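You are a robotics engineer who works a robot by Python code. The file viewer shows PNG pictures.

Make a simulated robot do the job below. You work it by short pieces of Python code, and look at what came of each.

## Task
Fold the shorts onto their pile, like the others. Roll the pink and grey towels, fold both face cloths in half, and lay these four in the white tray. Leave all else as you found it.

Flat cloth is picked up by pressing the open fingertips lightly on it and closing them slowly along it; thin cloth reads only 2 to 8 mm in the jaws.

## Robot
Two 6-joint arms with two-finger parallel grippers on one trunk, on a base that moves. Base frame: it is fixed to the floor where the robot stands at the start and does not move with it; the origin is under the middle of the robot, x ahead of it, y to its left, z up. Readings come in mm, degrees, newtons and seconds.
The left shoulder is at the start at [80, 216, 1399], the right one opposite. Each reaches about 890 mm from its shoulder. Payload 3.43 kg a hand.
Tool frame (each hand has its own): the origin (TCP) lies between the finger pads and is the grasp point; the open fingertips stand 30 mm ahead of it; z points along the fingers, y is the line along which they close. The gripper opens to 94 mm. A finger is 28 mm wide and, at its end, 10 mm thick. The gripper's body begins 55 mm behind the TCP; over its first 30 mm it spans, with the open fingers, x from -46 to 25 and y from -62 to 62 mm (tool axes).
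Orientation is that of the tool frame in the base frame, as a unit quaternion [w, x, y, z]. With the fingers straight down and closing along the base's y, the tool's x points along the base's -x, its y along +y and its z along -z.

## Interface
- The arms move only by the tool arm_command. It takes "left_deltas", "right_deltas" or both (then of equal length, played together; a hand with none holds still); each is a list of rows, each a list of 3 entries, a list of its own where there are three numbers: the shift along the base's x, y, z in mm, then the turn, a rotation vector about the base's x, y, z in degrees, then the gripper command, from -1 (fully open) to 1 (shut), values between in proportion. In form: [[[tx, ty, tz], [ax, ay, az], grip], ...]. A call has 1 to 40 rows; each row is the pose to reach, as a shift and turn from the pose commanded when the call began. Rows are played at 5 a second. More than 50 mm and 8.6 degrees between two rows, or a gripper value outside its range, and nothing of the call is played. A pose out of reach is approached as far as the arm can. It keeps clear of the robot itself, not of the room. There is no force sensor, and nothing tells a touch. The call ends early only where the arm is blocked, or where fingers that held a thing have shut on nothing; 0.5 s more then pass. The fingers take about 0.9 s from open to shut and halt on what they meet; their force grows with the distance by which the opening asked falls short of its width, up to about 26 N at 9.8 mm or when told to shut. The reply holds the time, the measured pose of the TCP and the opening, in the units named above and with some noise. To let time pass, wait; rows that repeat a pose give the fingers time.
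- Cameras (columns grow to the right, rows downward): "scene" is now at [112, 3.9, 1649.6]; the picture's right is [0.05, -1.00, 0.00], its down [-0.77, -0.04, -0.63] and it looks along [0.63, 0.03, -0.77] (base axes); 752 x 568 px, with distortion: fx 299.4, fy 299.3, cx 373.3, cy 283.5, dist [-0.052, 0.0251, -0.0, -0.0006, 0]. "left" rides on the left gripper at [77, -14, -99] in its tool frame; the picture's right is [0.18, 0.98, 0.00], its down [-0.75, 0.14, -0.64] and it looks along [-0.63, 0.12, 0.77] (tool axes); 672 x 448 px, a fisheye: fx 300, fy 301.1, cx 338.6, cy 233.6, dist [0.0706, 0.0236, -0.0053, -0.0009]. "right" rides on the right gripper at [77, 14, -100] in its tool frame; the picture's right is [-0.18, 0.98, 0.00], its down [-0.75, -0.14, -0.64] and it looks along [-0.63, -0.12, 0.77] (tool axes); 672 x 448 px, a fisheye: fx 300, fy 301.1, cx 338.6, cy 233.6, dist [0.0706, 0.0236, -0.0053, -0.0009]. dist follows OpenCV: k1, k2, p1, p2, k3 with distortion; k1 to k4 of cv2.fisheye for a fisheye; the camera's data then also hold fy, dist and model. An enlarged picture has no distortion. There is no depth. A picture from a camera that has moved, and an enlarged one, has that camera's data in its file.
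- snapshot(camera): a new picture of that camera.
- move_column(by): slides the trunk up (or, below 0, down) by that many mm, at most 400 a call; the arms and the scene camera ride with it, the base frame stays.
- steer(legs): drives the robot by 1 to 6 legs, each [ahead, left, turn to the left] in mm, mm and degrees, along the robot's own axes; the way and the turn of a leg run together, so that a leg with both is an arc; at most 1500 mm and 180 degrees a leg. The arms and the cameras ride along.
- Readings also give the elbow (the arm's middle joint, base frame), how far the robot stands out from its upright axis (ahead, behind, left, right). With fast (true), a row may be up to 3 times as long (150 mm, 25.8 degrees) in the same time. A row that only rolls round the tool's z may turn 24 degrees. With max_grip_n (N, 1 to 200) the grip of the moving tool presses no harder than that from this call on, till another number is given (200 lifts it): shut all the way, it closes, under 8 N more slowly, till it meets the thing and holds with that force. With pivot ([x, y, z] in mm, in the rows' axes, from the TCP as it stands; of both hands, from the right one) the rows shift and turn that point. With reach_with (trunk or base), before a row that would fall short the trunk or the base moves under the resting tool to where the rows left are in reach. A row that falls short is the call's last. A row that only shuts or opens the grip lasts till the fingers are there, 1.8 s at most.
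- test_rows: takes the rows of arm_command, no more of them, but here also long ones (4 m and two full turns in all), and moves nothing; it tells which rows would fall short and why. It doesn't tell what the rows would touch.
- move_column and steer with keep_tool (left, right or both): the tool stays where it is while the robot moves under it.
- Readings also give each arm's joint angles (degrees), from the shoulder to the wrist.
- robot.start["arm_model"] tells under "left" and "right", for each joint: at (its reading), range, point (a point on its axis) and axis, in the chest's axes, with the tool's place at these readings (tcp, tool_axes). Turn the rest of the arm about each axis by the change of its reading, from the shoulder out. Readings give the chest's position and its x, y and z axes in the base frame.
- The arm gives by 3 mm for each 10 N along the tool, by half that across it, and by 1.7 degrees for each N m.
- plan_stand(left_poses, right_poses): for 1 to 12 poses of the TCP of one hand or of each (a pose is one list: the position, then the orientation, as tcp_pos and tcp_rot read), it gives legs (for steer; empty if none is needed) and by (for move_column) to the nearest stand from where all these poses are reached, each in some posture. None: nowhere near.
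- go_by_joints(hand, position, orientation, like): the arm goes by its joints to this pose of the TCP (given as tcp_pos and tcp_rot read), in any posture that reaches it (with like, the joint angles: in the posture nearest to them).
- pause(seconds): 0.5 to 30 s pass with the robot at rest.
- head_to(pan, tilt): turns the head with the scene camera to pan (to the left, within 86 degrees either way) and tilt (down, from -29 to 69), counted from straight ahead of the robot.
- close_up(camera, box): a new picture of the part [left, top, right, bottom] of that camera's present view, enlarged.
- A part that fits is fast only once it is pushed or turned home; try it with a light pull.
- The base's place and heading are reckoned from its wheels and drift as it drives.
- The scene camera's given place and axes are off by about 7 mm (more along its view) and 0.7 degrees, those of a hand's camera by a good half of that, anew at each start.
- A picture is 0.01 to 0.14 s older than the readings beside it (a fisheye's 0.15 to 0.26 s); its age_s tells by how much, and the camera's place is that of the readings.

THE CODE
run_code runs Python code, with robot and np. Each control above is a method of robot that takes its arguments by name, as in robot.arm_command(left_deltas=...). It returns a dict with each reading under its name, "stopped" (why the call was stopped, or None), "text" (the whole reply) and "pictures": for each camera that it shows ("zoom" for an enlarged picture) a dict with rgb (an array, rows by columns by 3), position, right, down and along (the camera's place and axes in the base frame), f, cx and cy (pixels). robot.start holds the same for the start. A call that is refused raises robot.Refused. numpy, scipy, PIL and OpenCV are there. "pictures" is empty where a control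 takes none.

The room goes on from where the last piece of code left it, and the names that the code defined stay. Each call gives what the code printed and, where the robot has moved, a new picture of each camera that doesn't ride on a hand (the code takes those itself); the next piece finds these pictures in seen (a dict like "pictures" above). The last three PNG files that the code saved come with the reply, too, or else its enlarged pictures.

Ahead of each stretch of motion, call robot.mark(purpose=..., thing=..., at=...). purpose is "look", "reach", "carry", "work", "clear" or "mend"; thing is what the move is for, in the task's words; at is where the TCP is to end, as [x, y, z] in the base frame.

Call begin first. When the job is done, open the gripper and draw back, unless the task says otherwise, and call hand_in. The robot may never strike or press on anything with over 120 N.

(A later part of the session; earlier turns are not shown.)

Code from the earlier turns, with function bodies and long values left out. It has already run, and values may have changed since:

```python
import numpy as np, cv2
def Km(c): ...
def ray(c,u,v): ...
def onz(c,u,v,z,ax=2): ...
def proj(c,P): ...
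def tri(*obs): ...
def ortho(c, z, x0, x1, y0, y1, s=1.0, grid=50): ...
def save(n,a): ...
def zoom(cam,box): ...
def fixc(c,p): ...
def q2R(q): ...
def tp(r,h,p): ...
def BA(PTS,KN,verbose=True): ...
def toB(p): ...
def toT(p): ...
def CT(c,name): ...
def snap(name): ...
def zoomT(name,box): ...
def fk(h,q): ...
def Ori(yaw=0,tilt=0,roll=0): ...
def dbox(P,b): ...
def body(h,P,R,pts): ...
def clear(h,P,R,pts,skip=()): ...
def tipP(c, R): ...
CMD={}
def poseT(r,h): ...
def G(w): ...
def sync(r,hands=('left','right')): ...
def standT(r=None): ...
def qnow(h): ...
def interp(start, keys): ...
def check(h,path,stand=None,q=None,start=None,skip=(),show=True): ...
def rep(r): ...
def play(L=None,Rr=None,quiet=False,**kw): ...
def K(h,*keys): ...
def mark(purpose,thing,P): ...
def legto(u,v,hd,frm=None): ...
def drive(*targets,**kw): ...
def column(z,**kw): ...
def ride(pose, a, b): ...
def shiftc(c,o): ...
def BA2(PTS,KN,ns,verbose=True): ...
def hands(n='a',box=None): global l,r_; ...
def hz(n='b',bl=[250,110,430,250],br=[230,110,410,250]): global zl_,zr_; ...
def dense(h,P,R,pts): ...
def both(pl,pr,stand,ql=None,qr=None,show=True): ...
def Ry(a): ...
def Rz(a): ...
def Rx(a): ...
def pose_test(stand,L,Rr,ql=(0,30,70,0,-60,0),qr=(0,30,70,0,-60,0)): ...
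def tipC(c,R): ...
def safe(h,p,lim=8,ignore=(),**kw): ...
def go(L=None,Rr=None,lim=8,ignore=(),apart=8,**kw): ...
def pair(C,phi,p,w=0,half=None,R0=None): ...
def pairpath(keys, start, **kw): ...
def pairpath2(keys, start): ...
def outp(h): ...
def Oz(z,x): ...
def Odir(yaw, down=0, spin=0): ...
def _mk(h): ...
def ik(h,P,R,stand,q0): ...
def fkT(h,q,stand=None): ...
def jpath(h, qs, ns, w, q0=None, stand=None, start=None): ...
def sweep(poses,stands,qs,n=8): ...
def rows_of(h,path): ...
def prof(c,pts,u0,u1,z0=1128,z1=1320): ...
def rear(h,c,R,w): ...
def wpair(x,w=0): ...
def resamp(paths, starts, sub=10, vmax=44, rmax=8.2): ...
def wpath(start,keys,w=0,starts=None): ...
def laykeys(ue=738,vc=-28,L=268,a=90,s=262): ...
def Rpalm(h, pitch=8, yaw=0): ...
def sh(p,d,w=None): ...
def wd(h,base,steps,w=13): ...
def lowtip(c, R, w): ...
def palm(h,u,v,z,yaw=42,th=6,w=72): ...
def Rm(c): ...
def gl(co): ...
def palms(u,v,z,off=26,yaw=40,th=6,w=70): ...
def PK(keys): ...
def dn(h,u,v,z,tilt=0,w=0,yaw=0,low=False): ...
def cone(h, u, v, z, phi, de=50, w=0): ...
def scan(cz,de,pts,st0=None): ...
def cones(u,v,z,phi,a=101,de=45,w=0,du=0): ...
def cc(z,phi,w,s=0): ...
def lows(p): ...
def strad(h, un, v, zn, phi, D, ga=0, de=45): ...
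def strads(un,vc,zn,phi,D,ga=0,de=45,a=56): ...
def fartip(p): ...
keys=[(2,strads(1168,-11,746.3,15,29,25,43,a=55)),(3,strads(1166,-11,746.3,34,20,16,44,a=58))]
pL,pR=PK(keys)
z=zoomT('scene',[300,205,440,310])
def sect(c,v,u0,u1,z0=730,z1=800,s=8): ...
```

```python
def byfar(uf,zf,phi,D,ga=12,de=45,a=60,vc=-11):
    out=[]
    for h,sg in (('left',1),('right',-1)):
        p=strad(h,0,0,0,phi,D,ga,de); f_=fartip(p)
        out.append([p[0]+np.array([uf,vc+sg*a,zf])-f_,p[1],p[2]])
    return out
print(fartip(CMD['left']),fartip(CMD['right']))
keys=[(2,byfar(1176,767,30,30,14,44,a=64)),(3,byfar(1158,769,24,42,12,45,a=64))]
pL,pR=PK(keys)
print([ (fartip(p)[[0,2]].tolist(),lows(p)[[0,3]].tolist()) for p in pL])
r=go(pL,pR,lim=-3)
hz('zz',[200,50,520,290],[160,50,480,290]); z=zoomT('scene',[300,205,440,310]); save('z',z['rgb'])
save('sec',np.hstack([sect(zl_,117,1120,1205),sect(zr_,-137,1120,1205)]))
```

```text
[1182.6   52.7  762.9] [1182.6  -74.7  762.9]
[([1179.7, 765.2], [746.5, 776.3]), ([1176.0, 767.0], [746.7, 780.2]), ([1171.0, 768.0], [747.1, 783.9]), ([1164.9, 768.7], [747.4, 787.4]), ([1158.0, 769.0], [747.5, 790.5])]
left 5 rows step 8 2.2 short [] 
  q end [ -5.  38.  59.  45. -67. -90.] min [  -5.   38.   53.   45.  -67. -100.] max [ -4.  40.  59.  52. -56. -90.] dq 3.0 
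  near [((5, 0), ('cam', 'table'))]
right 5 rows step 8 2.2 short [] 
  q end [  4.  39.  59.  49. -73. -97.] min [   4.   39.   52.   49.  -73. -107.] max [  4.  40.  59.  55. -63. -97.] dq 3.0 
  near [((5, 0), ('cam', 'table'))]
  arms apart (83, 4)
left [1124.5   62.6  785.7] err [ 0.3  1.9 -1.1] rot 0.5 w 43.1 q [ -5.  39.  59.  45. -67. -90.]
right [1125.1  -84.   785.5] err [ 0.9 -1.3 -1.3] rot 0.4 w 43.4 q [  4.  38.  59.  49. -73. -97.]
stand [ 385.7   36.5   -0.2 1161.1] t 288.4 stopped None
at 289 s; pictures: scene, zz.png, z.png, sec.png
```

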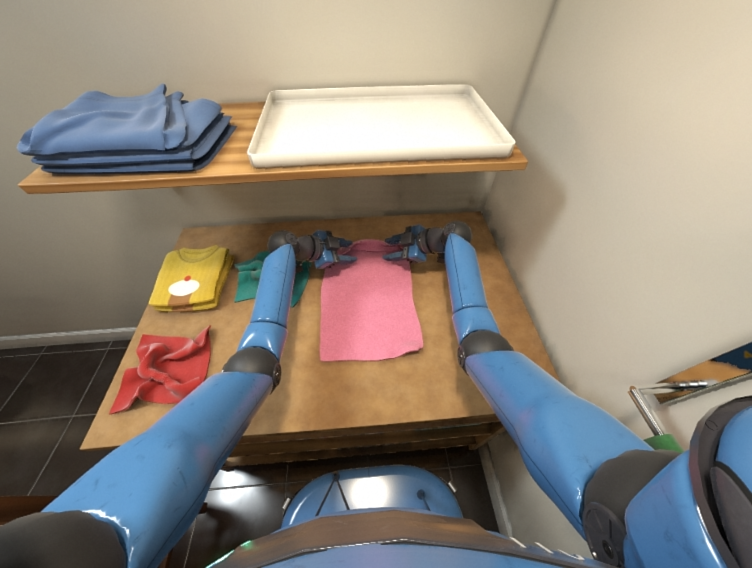

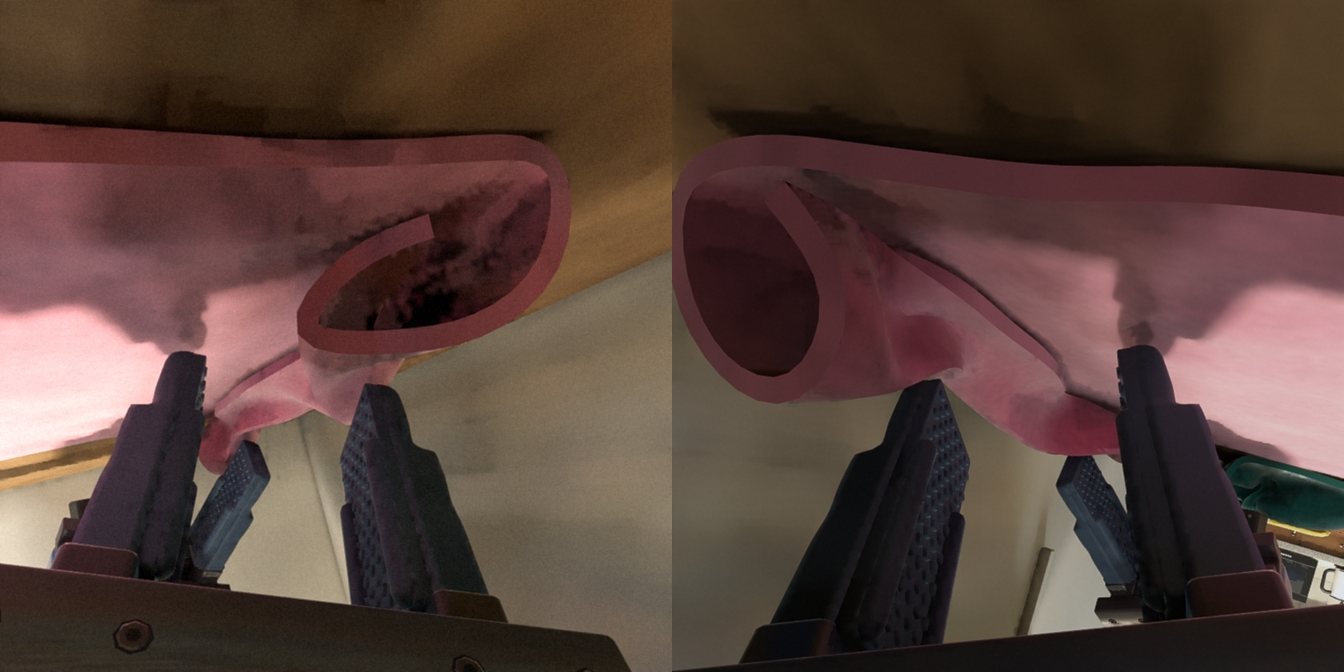

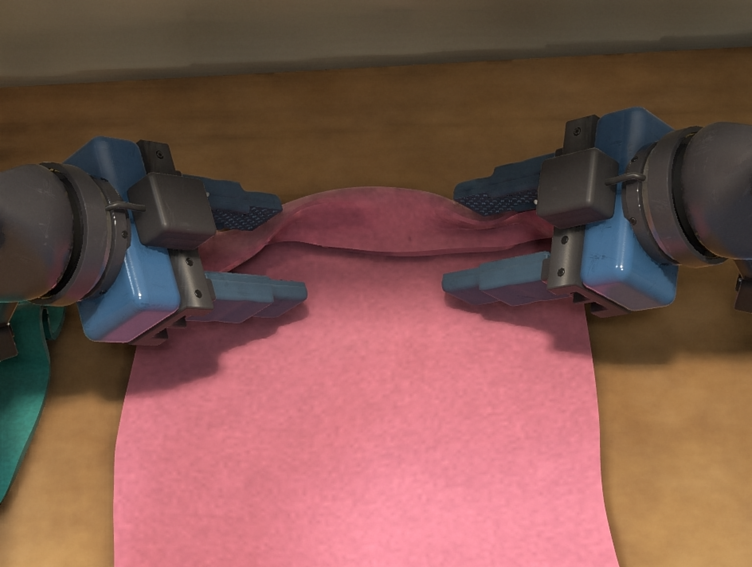

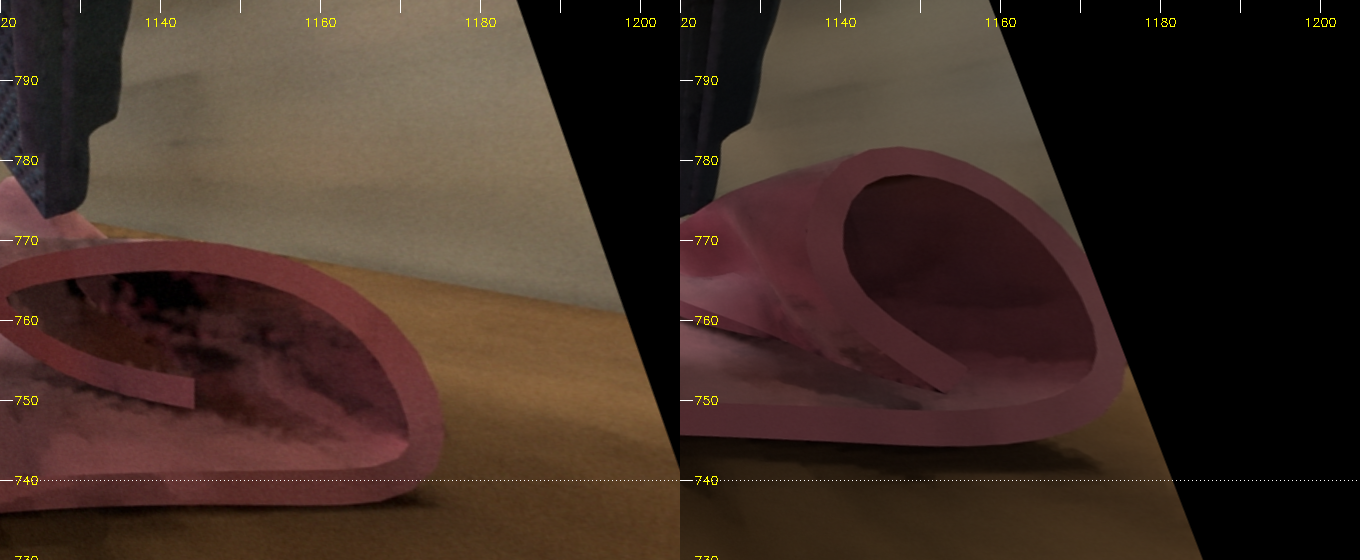

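```python
keys=[(3,byfar(1140,766,19,48,12,45,a=58))]
pL,pR=PK(keys)
print([ (fartip(p)[[0,2]].tolist(),lows(p)[[0,3]].tolist()) for p in pL])
r=go(pL,pR,lim=-3)
hz('zz',[200,50,520,290],[160,50,480,290]); z=zoomT('scene',[310,215,430,305]); save('z',z['rgb'])
save('sec',np.hstack([sect(zl_,117,1100,1185),sect(zr_,-137,1100,1185)]))
```

```text
[([1152.0, 768.0], [747.2, 791.0]), ([1146.0, 767.0], [747.0, 791.5]), ([1140.0, 766.0], [746.8, 792.1])]
left 3 rows step 7 1.7 short [] 
  q end [ -5.  37.  63.  43. -71. -84.] min [ -5.  37.  61.  43. -71. -88.] max [ -5.  38.  63.  45. -68. -84.] dq 2.0 
  near [((25, 0), ('cam', 'table'))]
right 3 rows step 7 1.7 short [] 
  q end [  4.  37.  63.  47. -78. -91.] min [  4.  37.  61.  47. -78. -95.] max [  4.  38.  63.  48. -75. -91.] dq 2.0 
  near [((25, 0), ('cam', 'table'))]
  arms apart (69, 2)
left [1105.4   55.2  784.9] err [ 0.3  1.1 -0.9] rot 0.5 w 49.0 q [ -6.  37.  63.  43. -71. -84.]
right [1105.2  -77.1  784.6] err [ 0.1 -1.1 -1.2] rot 0.5 w 49.3 q [  4.  37.  64.  46. -78. -90.]
stand [ 385.5   36.5   -0.2 1161.1] t 289.7 stopped None
at 290 s; pictures: scene, zz.png, z.png, sec.png
```

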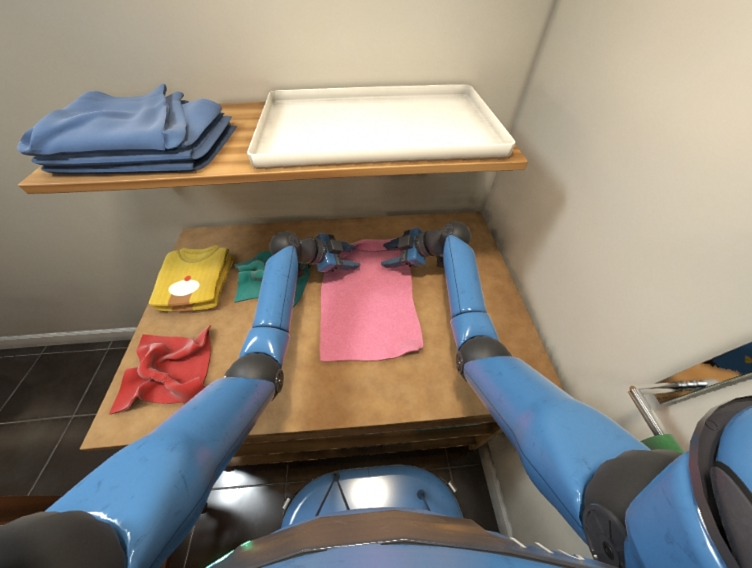

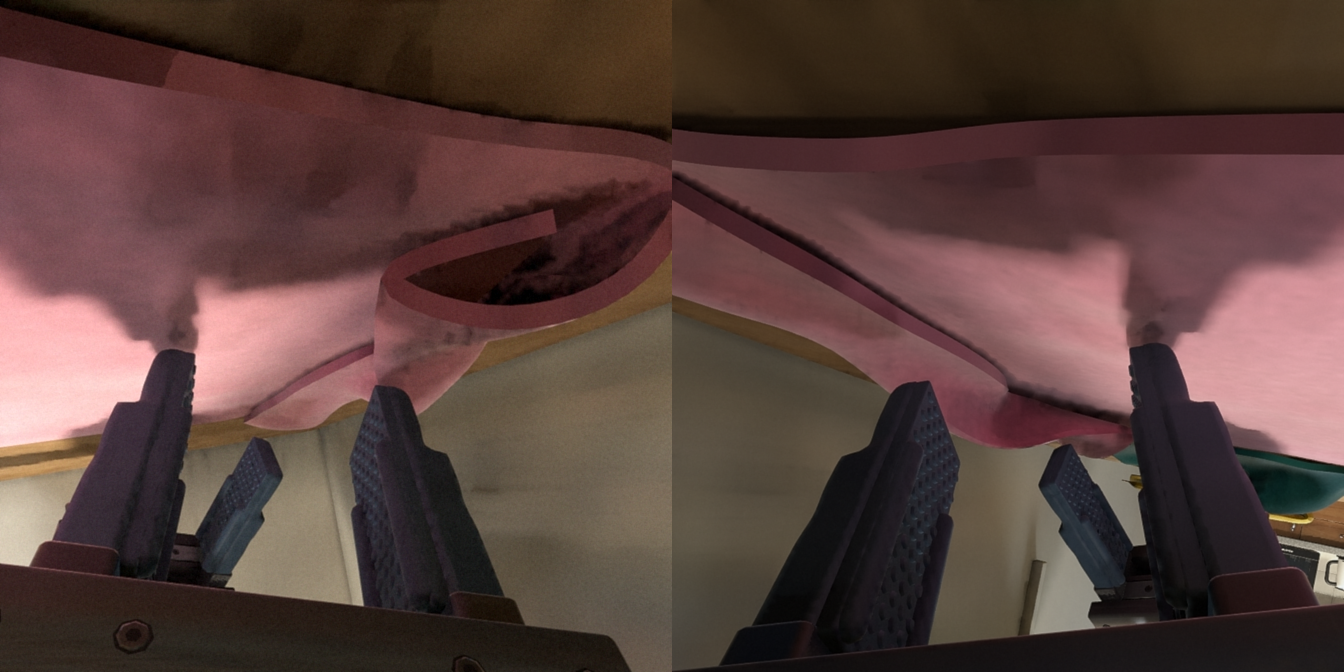

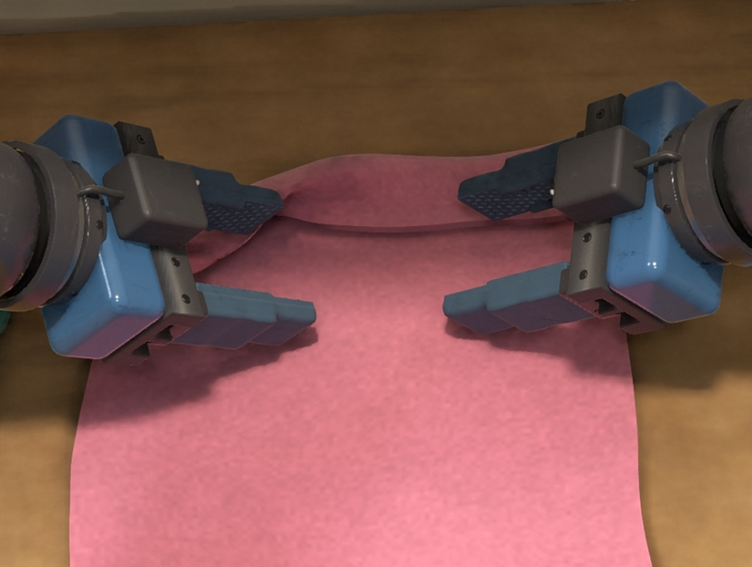

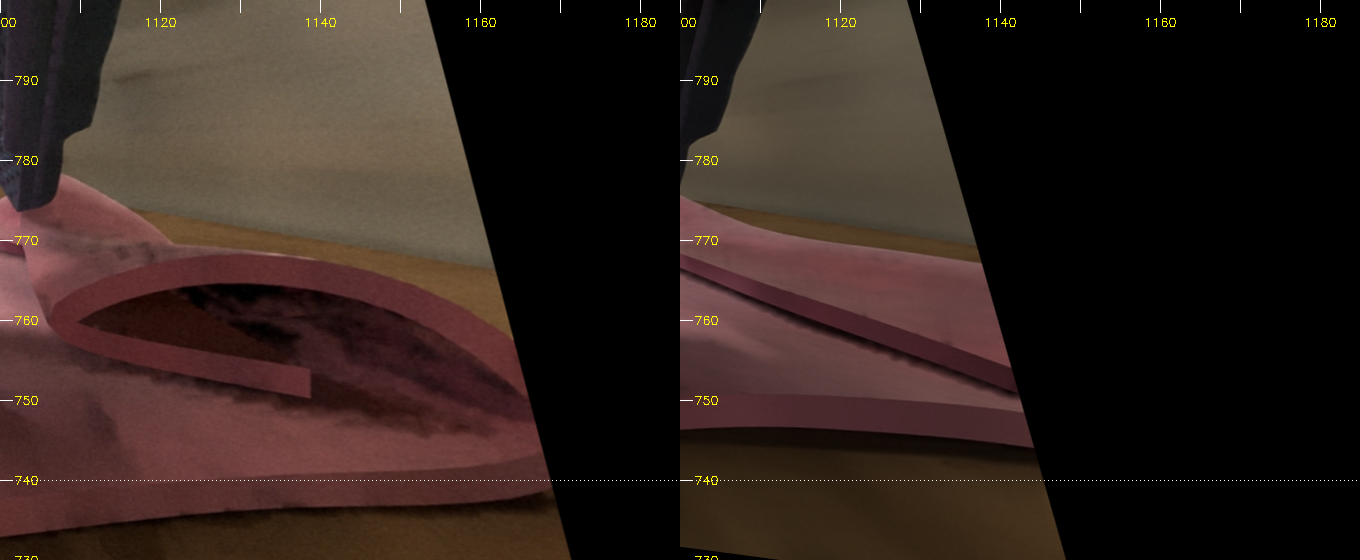

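```python
keys=[(2,byfar(1146,790,19,48,14,45,a=70)),(3,byfar(1200,790,8,44,30,43,a=108))]
pL,pR=PK(keys)
mark('mend','pink towel',pL[-1][0])
r=go(pL,pR,lim=-3)
hands('a'); z=zoomT('scene',[300,205,440,310]); save('z',z['rgb'])
```

```text
left 5 rows step 29 6.4 short [] 
  q end [ -2.  47.  51.  42. -66. -67.] min [ -5.  37.  51.  42. -73. -81.] max [ -2.  47.  67.  43. -66. -67.] dq 9.0 
  near [((42, 0), ('cam', 'table'))]
right 5 rows step 29 6.4 short [] 
  q end [  6.  48.  48.  46. -72. -75.] min [  4.  37.  48.  46. -80. -88.] max [  6.  48.  66.  47. -72. -75.] dq 10.0 
  near [((42, 0), ('cam', 'table'))]
  arms apart (79, 0)
left [1167.9   98.1  814.5] err [ 0.5  2.1 -0.8] rot 0.5 w 49.0 q [ -2.  47.  50.  42. -67. -67.]
right [1167.9 -119.2  814.1] err [ 0.5 -1.3 -1.2] rot 0.2 w 49.3 q [  6.  48.  49.  46. -72. -75.]
stand [ 386.1   36.5   -0.2 1161. ] t 291.2 stopped None
at 291 s; pictures: scene, a.png, z.png
```

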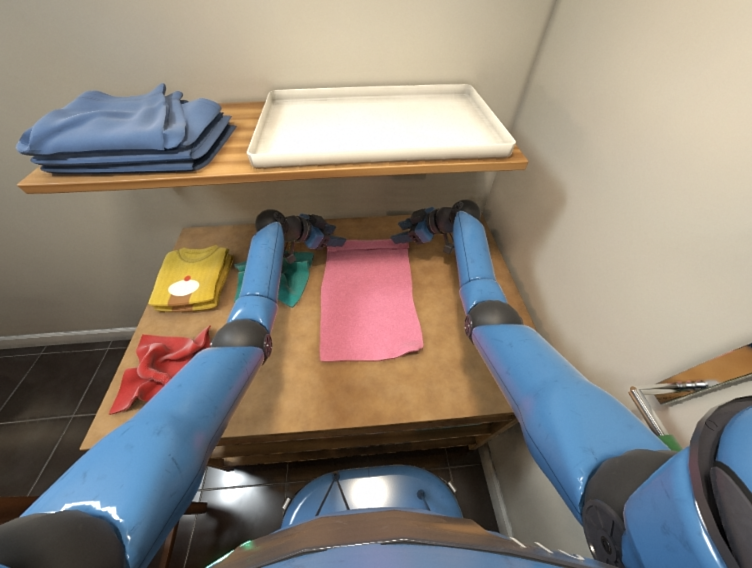

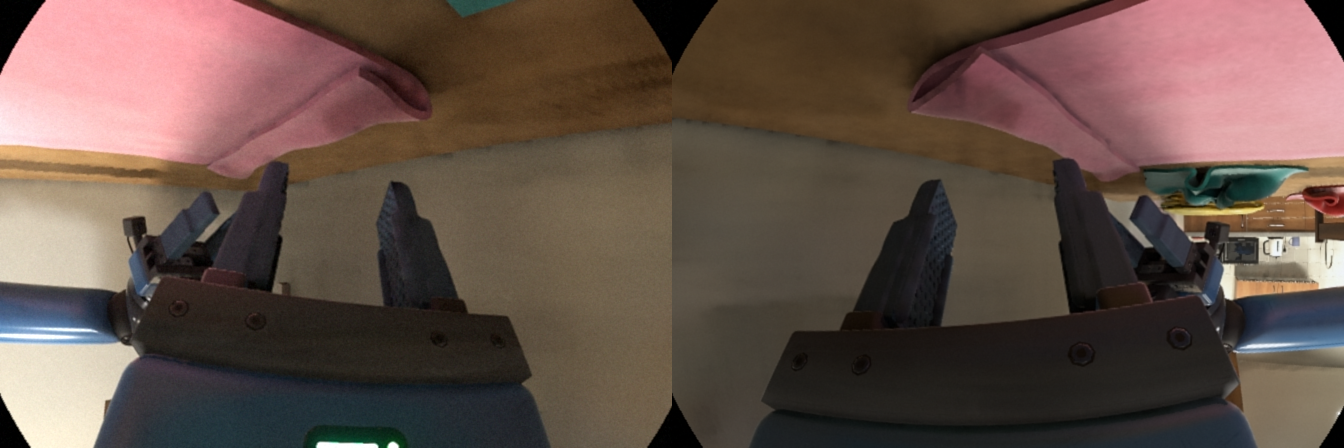

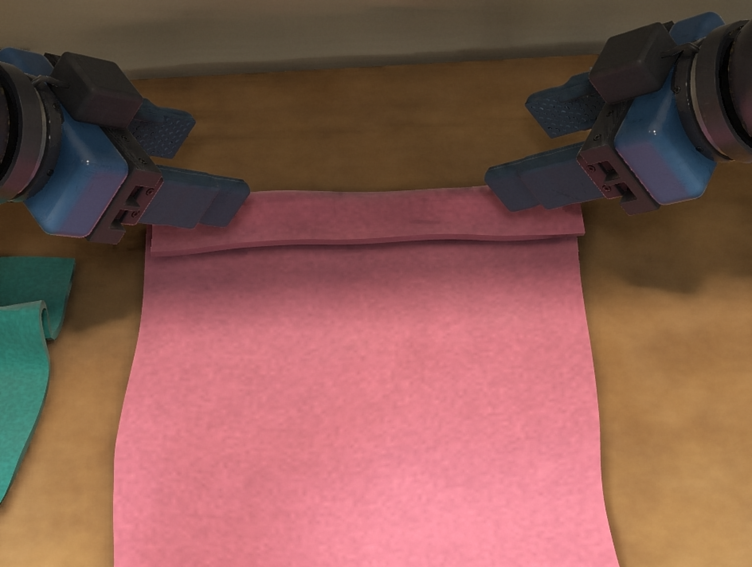

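```python
hz('zz',[300,10,480,150],[200,10,380,150])
for px in [(153,257),(220,249),(280,245),(340,245),(400,243),(470,241),(530,240),(583,238)]: print('edge',onz(z,*px,746))
for px in [(260,191),(340,191),(400,189),(470,186)]: print('bulb',onz(z,*px,757))
save('sec',np.hstack([sect(zl_,117,1135,1220),sect(zr_,-136,1135,1220)]))
```

```text
edge [1163.   116.5  746. ]
edge [1166.1   77.5  746. ]
edge [1166.4   42.5  746. ]
edge [1163.5    7.4  746. ]
edge [1162.1  -27.7  746. ]
edge [1160.3  -68.8  746. ]
edge [1158.1 -104.   746. ]
edge [1157.1 -135.3  746. ]
bulb [1201.2   52.3  757. ]
bulb [1197.2    5.   757. ]
bulb [1195.9  -30.7  757. ]
bulb [1194.9  -72.4  757. ]
at 291 s; pictures: zz.png, sec.png
```

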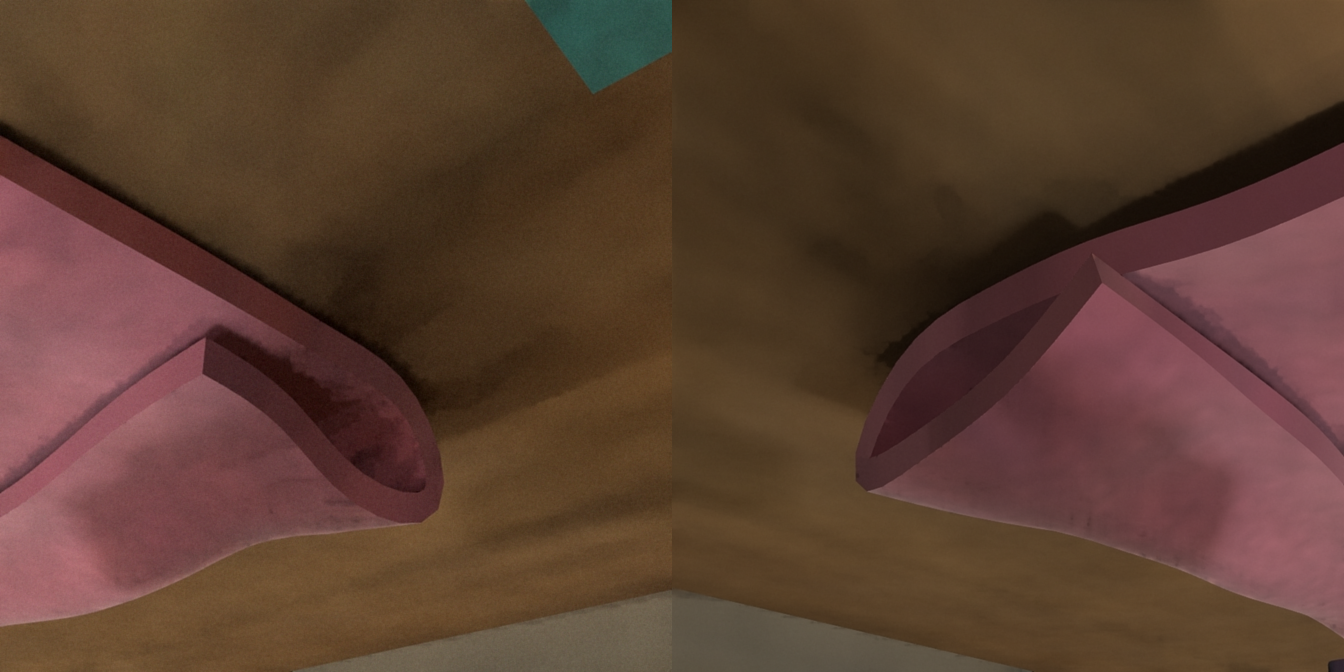

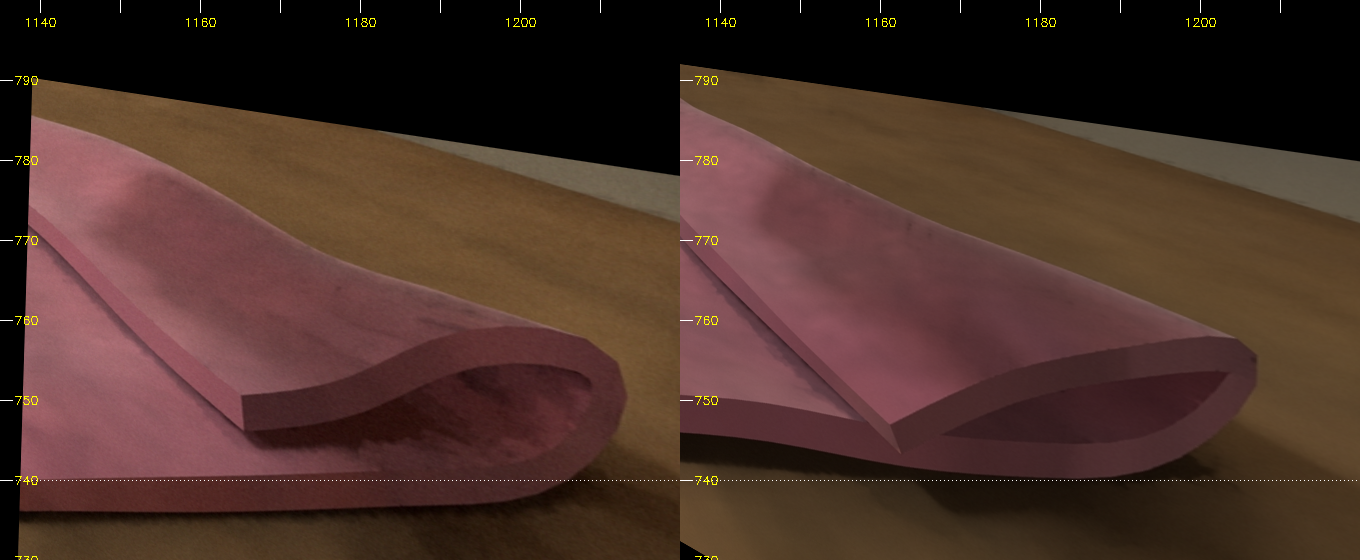

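```python
def pinchpose(h,uc,v,z,phi,w,ga=0,de=45):
    # centre between the pads' lowest corners at (uc,v,z)
    sg=1 if h=='left' else -1
    R=Ry(-phi)@Odir(-sg*(90-ga),de,180)
    return [np.array([uc,v,z],float)-R@np.array([12.5,0,30]),R,w]
def pins(uc,z,phi,w,ga=0,de=45,a=102,vc=-9.5,du=0): return pinchpose('left',uc+du,vc+a,z,phi,w,ga,de),pinchpose('right',uc-du,vc-a,z,phi,w,ga,de)
keys=[(2,pins(1199,765,0,36,38,41,du=1.5)),(2,pins(1200,749,0,34,38,41,du=1.5)),(3,pins(1196,749,0,8,37,41,du=1.5)),(1,pins(1196,749,0,0,37,41,du=1.5))]
pL,pR=PK(keys)
print([lows(p)[[0,3]].tolist() for p in pL], fartip(pL[3]))
mark('work','pink towel',pL[-1][0])
r=go(pL,pR,lim=-3)
hz('zz',[240,70,440,240],[240,70,440,240]); z=zoomT('scene',[300,205,440,310]); save('z',z['rgb'])
```

```text
[[773.0, 808.4], [764.6, 801.0], [754.3, 790.7], [748.6, 785.0], [748.6, 785.0], [748.6, 785.0], [748.6, 785.0], [748.6, 785.0]] [1214.9  103.   749. ]
left 8 rows step 21 5.3 short [] 
  q end [ -2.  55.  29.  44. -57. -67.] min [ -2.  51.  27.  42. -62. -67.] max [ -2.  56.  41.  44. -56. -62.] dq 7.0 
  near [((30, 3), ('cam', 'table'))]
right 8 rows step 19 5.3 short [] 
  q end [  6.  56.  27.  47. -62. -74.] min [  6.  52.  25.  45. -68. -74.] max [  6.  57.  39.  47. -61. -70.] dq 7.0 
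  near [((30, 3), ('cam', 'table'))]
  arms apart (164, 0)
left [1189.4  106.2  777.8] err [ 0.6  2.1 -0.3] rot 0.3 w 0.0 q [ -2.  56.  27.  45. -56. -68.]
right [1186.3 -123.7  777.7] err [ 0.5 -0.6 -0.4] rot 0.4 w 7.4 q [  6.  56.  26.  47. -62. -74.]
stand [ 385.2   36.6   -0.2 1161.1] t 298.1 stopped None
at 298 s; pictures: scene, zz.png, z.png
```

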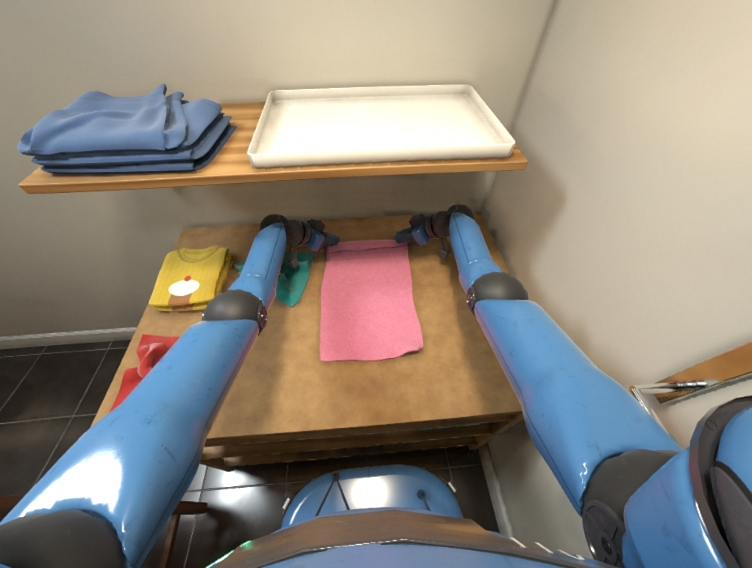

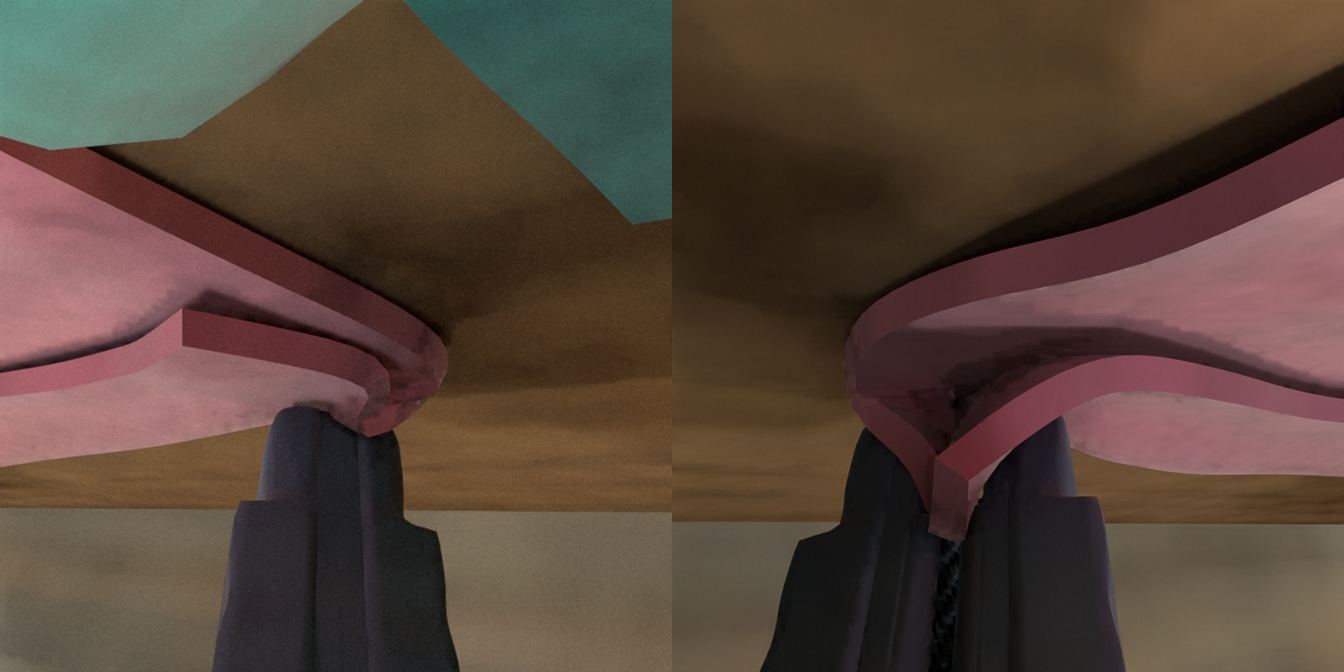

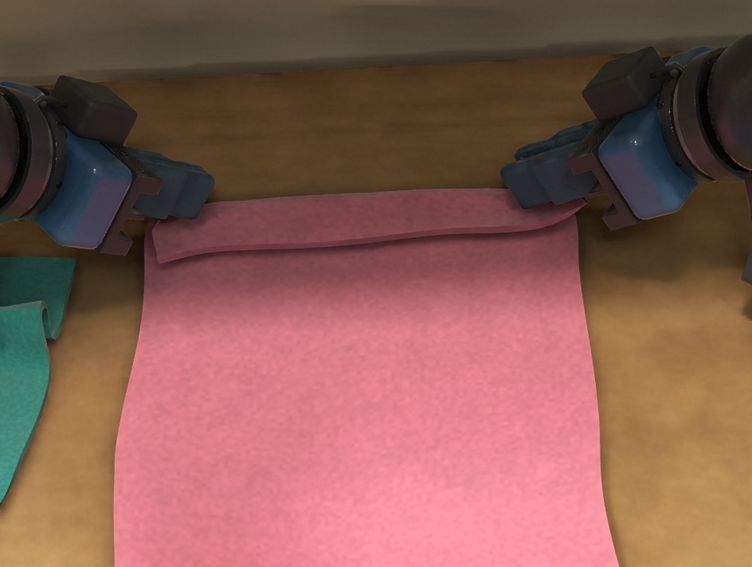

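```python
pp=lambda uc,z,w: pinchpose('left',uc,90,z,0,w,37,41)
pL=K('left',(1,*pp(1197,760,0)),(2,*pp(1197,762,40)),(2,*pp(1195,746.6,40)),(3,*pp(1193,746.6,8)),(1,*pp(1193,746.6,0)))
mark('mend','pink towel',pL[-1][0])
r=go(pL,None,lim=-3)
hz('zz',[240,70,440,240],[240,70,440,240]); z=zoomT('scene',[300,205,440,310]); save('z',z['rgb'])
```

```text
left 9 rows step 11 0.0 short [] 
  q end [ -2.  53.  32.  44. -58. -66.] min [ -2.  53.  30.  43. -59. -66.] max [ -2.  54.  33.  44. -57. -64.] dq 2.0 
  near [((28, 4), ('cam', 'table'))]
  arms apart (166, 4)
left [1185.   103.3  775.9] err [0.7 1.8 0.2] rot 0.5 w 4.0 q [ -2.  54.  30.  44. -58. -66.]
right [1186.1 -123.7  777.9] err [ 0.3 -0.6 -0.2] rot 0.4 w 7.4 q [  6.  56.  26.  47. -62. -74.]
stand [ 385.    36.6   -0.2 1161.1] t 301.7 stopped None
at 302 s; pictures: scene, zz.png, z.png
```

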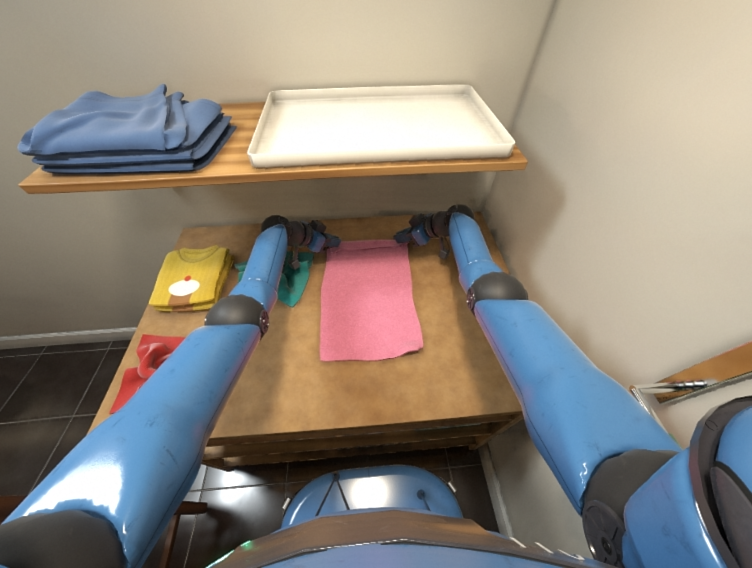

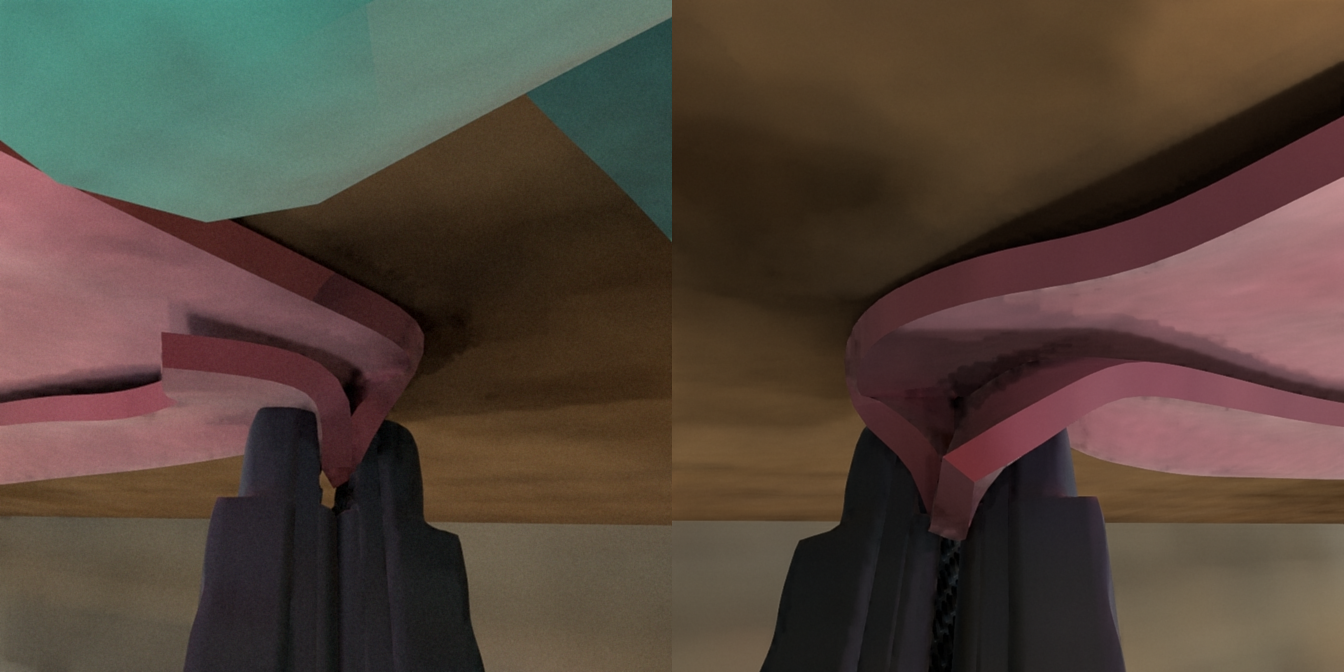

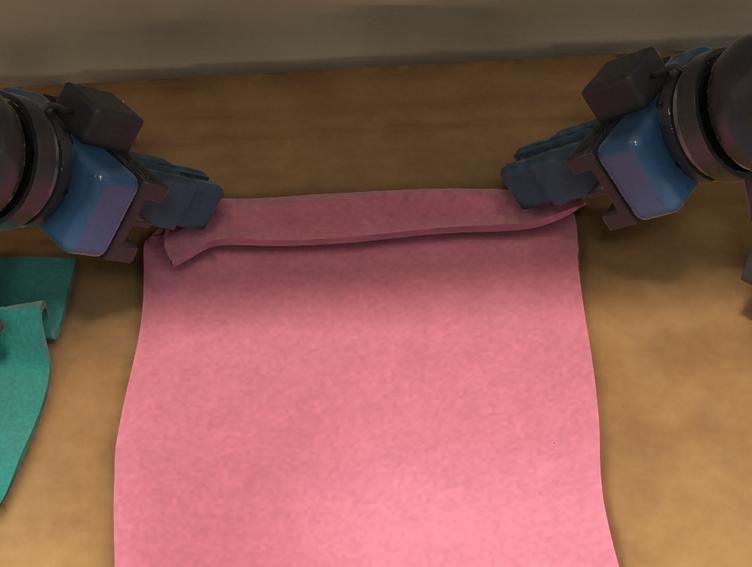

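```python
def pins2(uc,z,phi,w,ga=0,de=43,vl=91,vr=-112,du=0): return pinchpose('left',uc+du,vl,z,phi,w,ga,de),pinchpose('right',uc-du,vr,z,phi,w,ga,de)
for ph in (50,55,60,65):
    for ga in (0,15): print(ph,ga,lows(pins2(0,0,ph,8,ga)[0]))
keys=[(2,pins2(1182,768,10,0,29,41,91,-112)),(4,pins2(1156,790,40,0,14,42,92,-113)),(3,pins2(1138,793,62,0,6,43,93,-114))]
pL,pR=PK(keys)
mark('work','pink towel',pL[-1][0])
r=go(pL,pR,lim=-3)
hz('zz',[220,60,460,260],[220,60,460,260]); z=zoomT('scene',[300,205,440,310]); save('z',z['rgb'])
```

```text
50 0 [-11.   -6.5  -7.7  26.2]
50 15 [-10.7  -9.1 -20.4  -1.2]
55 0 [-11.7  -8.4 -13.8  23.4]
55 15 [-11.4 -11.2 -27.3  -5.9]
60 0 [-12.3 -10.2 -19.8  20.4]
60 15 [-12.  -13.1 -34.1 -10.6]
65 0 [-12.8 -11.9 -25.6  17.2]
65 15 [-12.5 -15.  -40.6 -15.2]
left 9 rows step 13 8.3 short [] 
  q end [   1.   27.   71.   66.  -53. -134.] min [  -2.   27.   40.   45.  -62. -134.] max [  1.  49.  71.  66. -53. -70.] dq 10.0 
  near [((15, 8), ('body', 'table')), ((22, 5), ('cam', 'table'))]
right 9 rows step 13 8.3 short [] 
  q end [  10.   29.   67.   70.  -62. -140.] min [   7.   29.   36.   49.  -68. -140.] max [ 10.  52.  67.  70. -62. -78.] dq 10.0 
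  near [((15, 8), ('body', 'table')), ((22, 5), ('cam', 'table'))]
  arms apart (168, 0)
left [1110.8  107.3  805.4] err [-0.4  0.9 -0.3] rot 0.1 w 3.7 q [   0.   26.   71.   66.  -54. -134.]
right [1111.1 -127.9  804.6] err [-0.1 -0.6 -1.1] rot 0.5 w 6.5 q [  11.   28.   68.   70.  -62. -140.]
stand [ 385.3   36.5   -0.2 1161.1] t 304.0 stopped None
at 304 s; pictures: scene, zz.png, z.png
```

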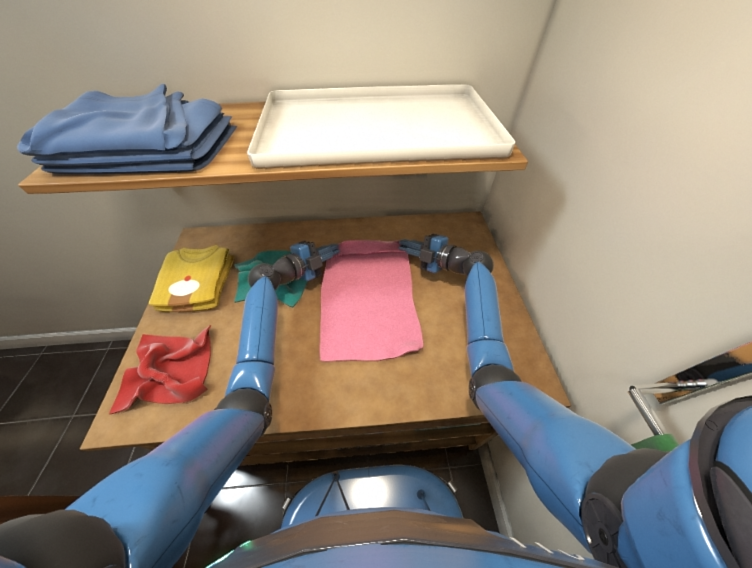

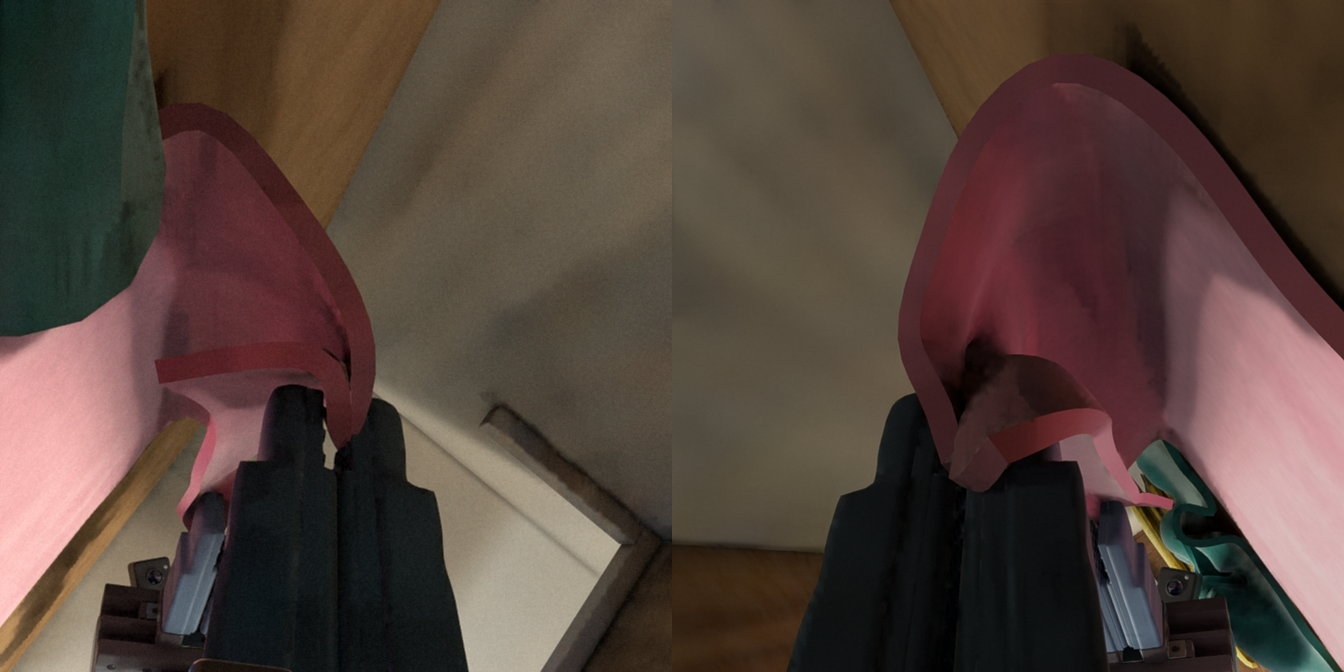

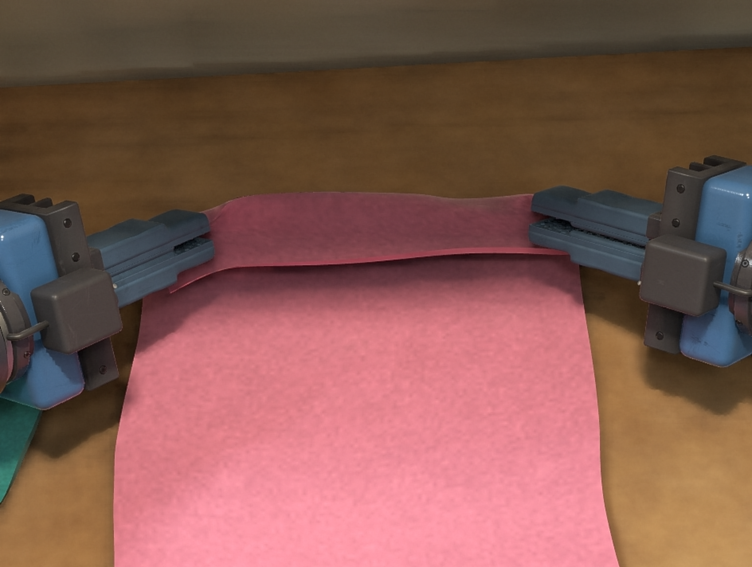

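```python
import cv2
def epi(cs,px,ct,zs,im=None,col=(0,255,0)):
    im=ct['rgb'].copy() if im is None else im
    for zz in zs:
        P=onz(cs,px[0],px[1],zz); q=np.array(proj(ct,np.array([P]))).ravel()
        cv2.circle(im,(int(q[0]),int(q[1])),2,col,-1)
        if zz%10==0: cv2.putText(im,str(zz%100),(int(q[0])+2,int(q[1])-3),0,0.35,col,1)
    return im
hz('zz',[270,140,350,220],[330,140,410,220])
a=None;b=None
for px,col in (((240,266),(0,255,0)),((370,261),(255,255,0)),((480,254),(0,255,255))):
    a=epi(z,px,zl_,range(750,800,5),a,col); b=epi(z,px,zr_,range(750,800,5),b,col)
    print([np.round(onz(z,*px,zz)) for zz in (760,770,780)])
save('zz',np.hstack([a,b]))
print([np.round(onz(z,370,192,zz)) for zz in (780,790,800)])
```

```text
[array([1138.,   66.,  760.]), array([1128.,   65.,  770.]), array([1119.,   65.,  780.])]
[array([1136.,   -8.,  760.]), array([1126.,   -8.,  770.]), array([1117.,   -7.,  780.])]
[array([1136.,  -71.,  760.]), array([1126.,  -70.,  770.]), array([1117.,  -68.,  780.])]
[array([1171.,  -11.,  780.]), array([1161.,  -10.,  790.]), array([1150.,  -10.,  800.])]
at 304 s; pictures: zz.png
```

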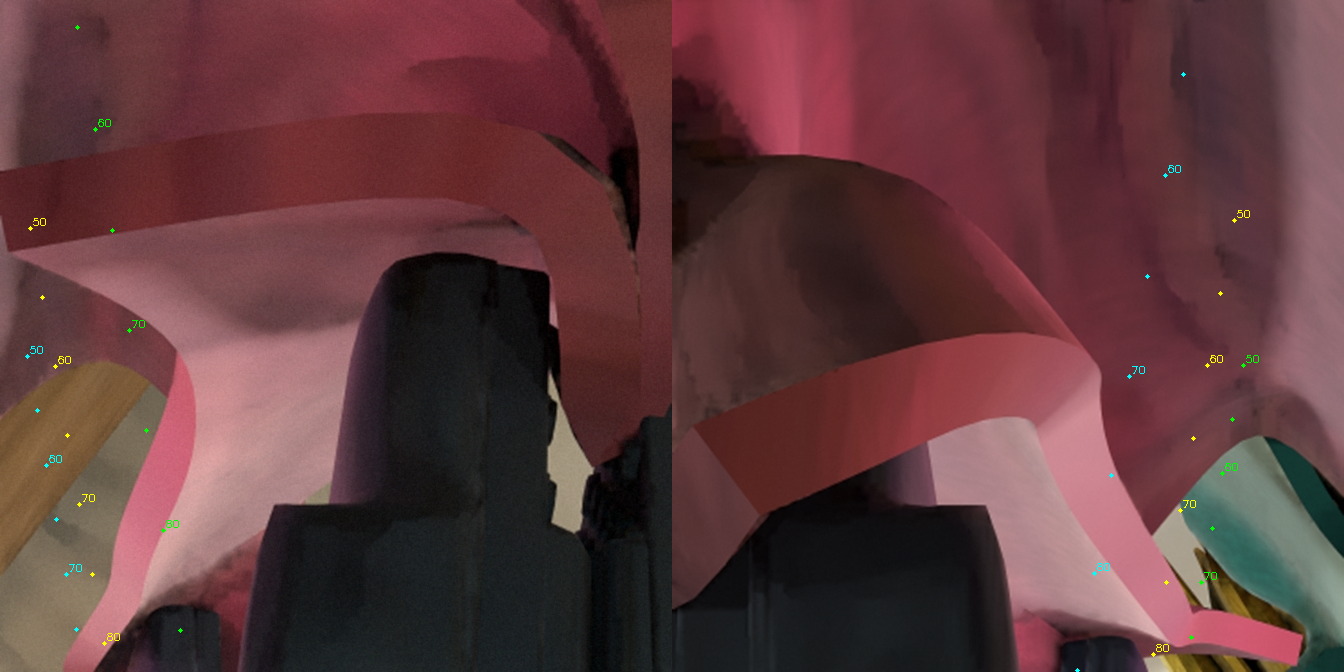

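```python
keys=[(4,pins2(1152,776,34,0,12,42,93,-114)),(3,pins2(1160,757,12,0,20,42,93,-114)),(1,pins2(1161,759,9,30,23,42,93,-114)),(2,pins2(1180,778,3,42,32,42,94,-114))]
pL,pR=PK(keys)
r=go(pL,pR,lim=-3)
hz('zz',[270,20,470,180],[210,20,410,180]); z=zoomT('scene',[300,205,440,310]); save('z',z['rgb'])
save('sec',np.hstack([sect(zl_,114,1120,1205),sect(zr_,-136,1120,1205)]))
```

```text
left 10 rows step 18 7.8 short [] 
  q end [ -1.  49.  45.  42. -67. -65.] min [  -1.   29.   45.   42.  -68. -125.] max [  1.  49.  70.  61. -56. -65.] dq 8.0 
  near [((19, 2), ('cam', 'table')), ((20, 0), ('body', 'table'))]
right 10 rows step 18 7.8 short [] 
  q end [  7.  51.  42.  46. -71. -73.] min [   7.   30.   41.   46.  -73. -131.] max [ 10.  51.  66.  66. -64. -73.] dq 8.0 
  near [((19, 2), ('cam', 'table')), ((20, 0), ('body', 'table'))]
  arms apart (172, 0)
left [1171.1  107.4  806.1] err [ 0.   1.6 -0.8] rot 0.2 w 42.2 q [ -2.  49.  45.  42. -67. -65.]
right [1171.2 -127.2  805.9] err [ 0.1 -1.4 -1. ] rot 0.5 w 42.5 q [  7.  50.  43.  45. -72. -72.]
stand [ 385.6   36.5   -0.2 1161. ] t 306.5 stopped None
at 306 s; pictures: scene, zz.png, z.png, sec.png
```

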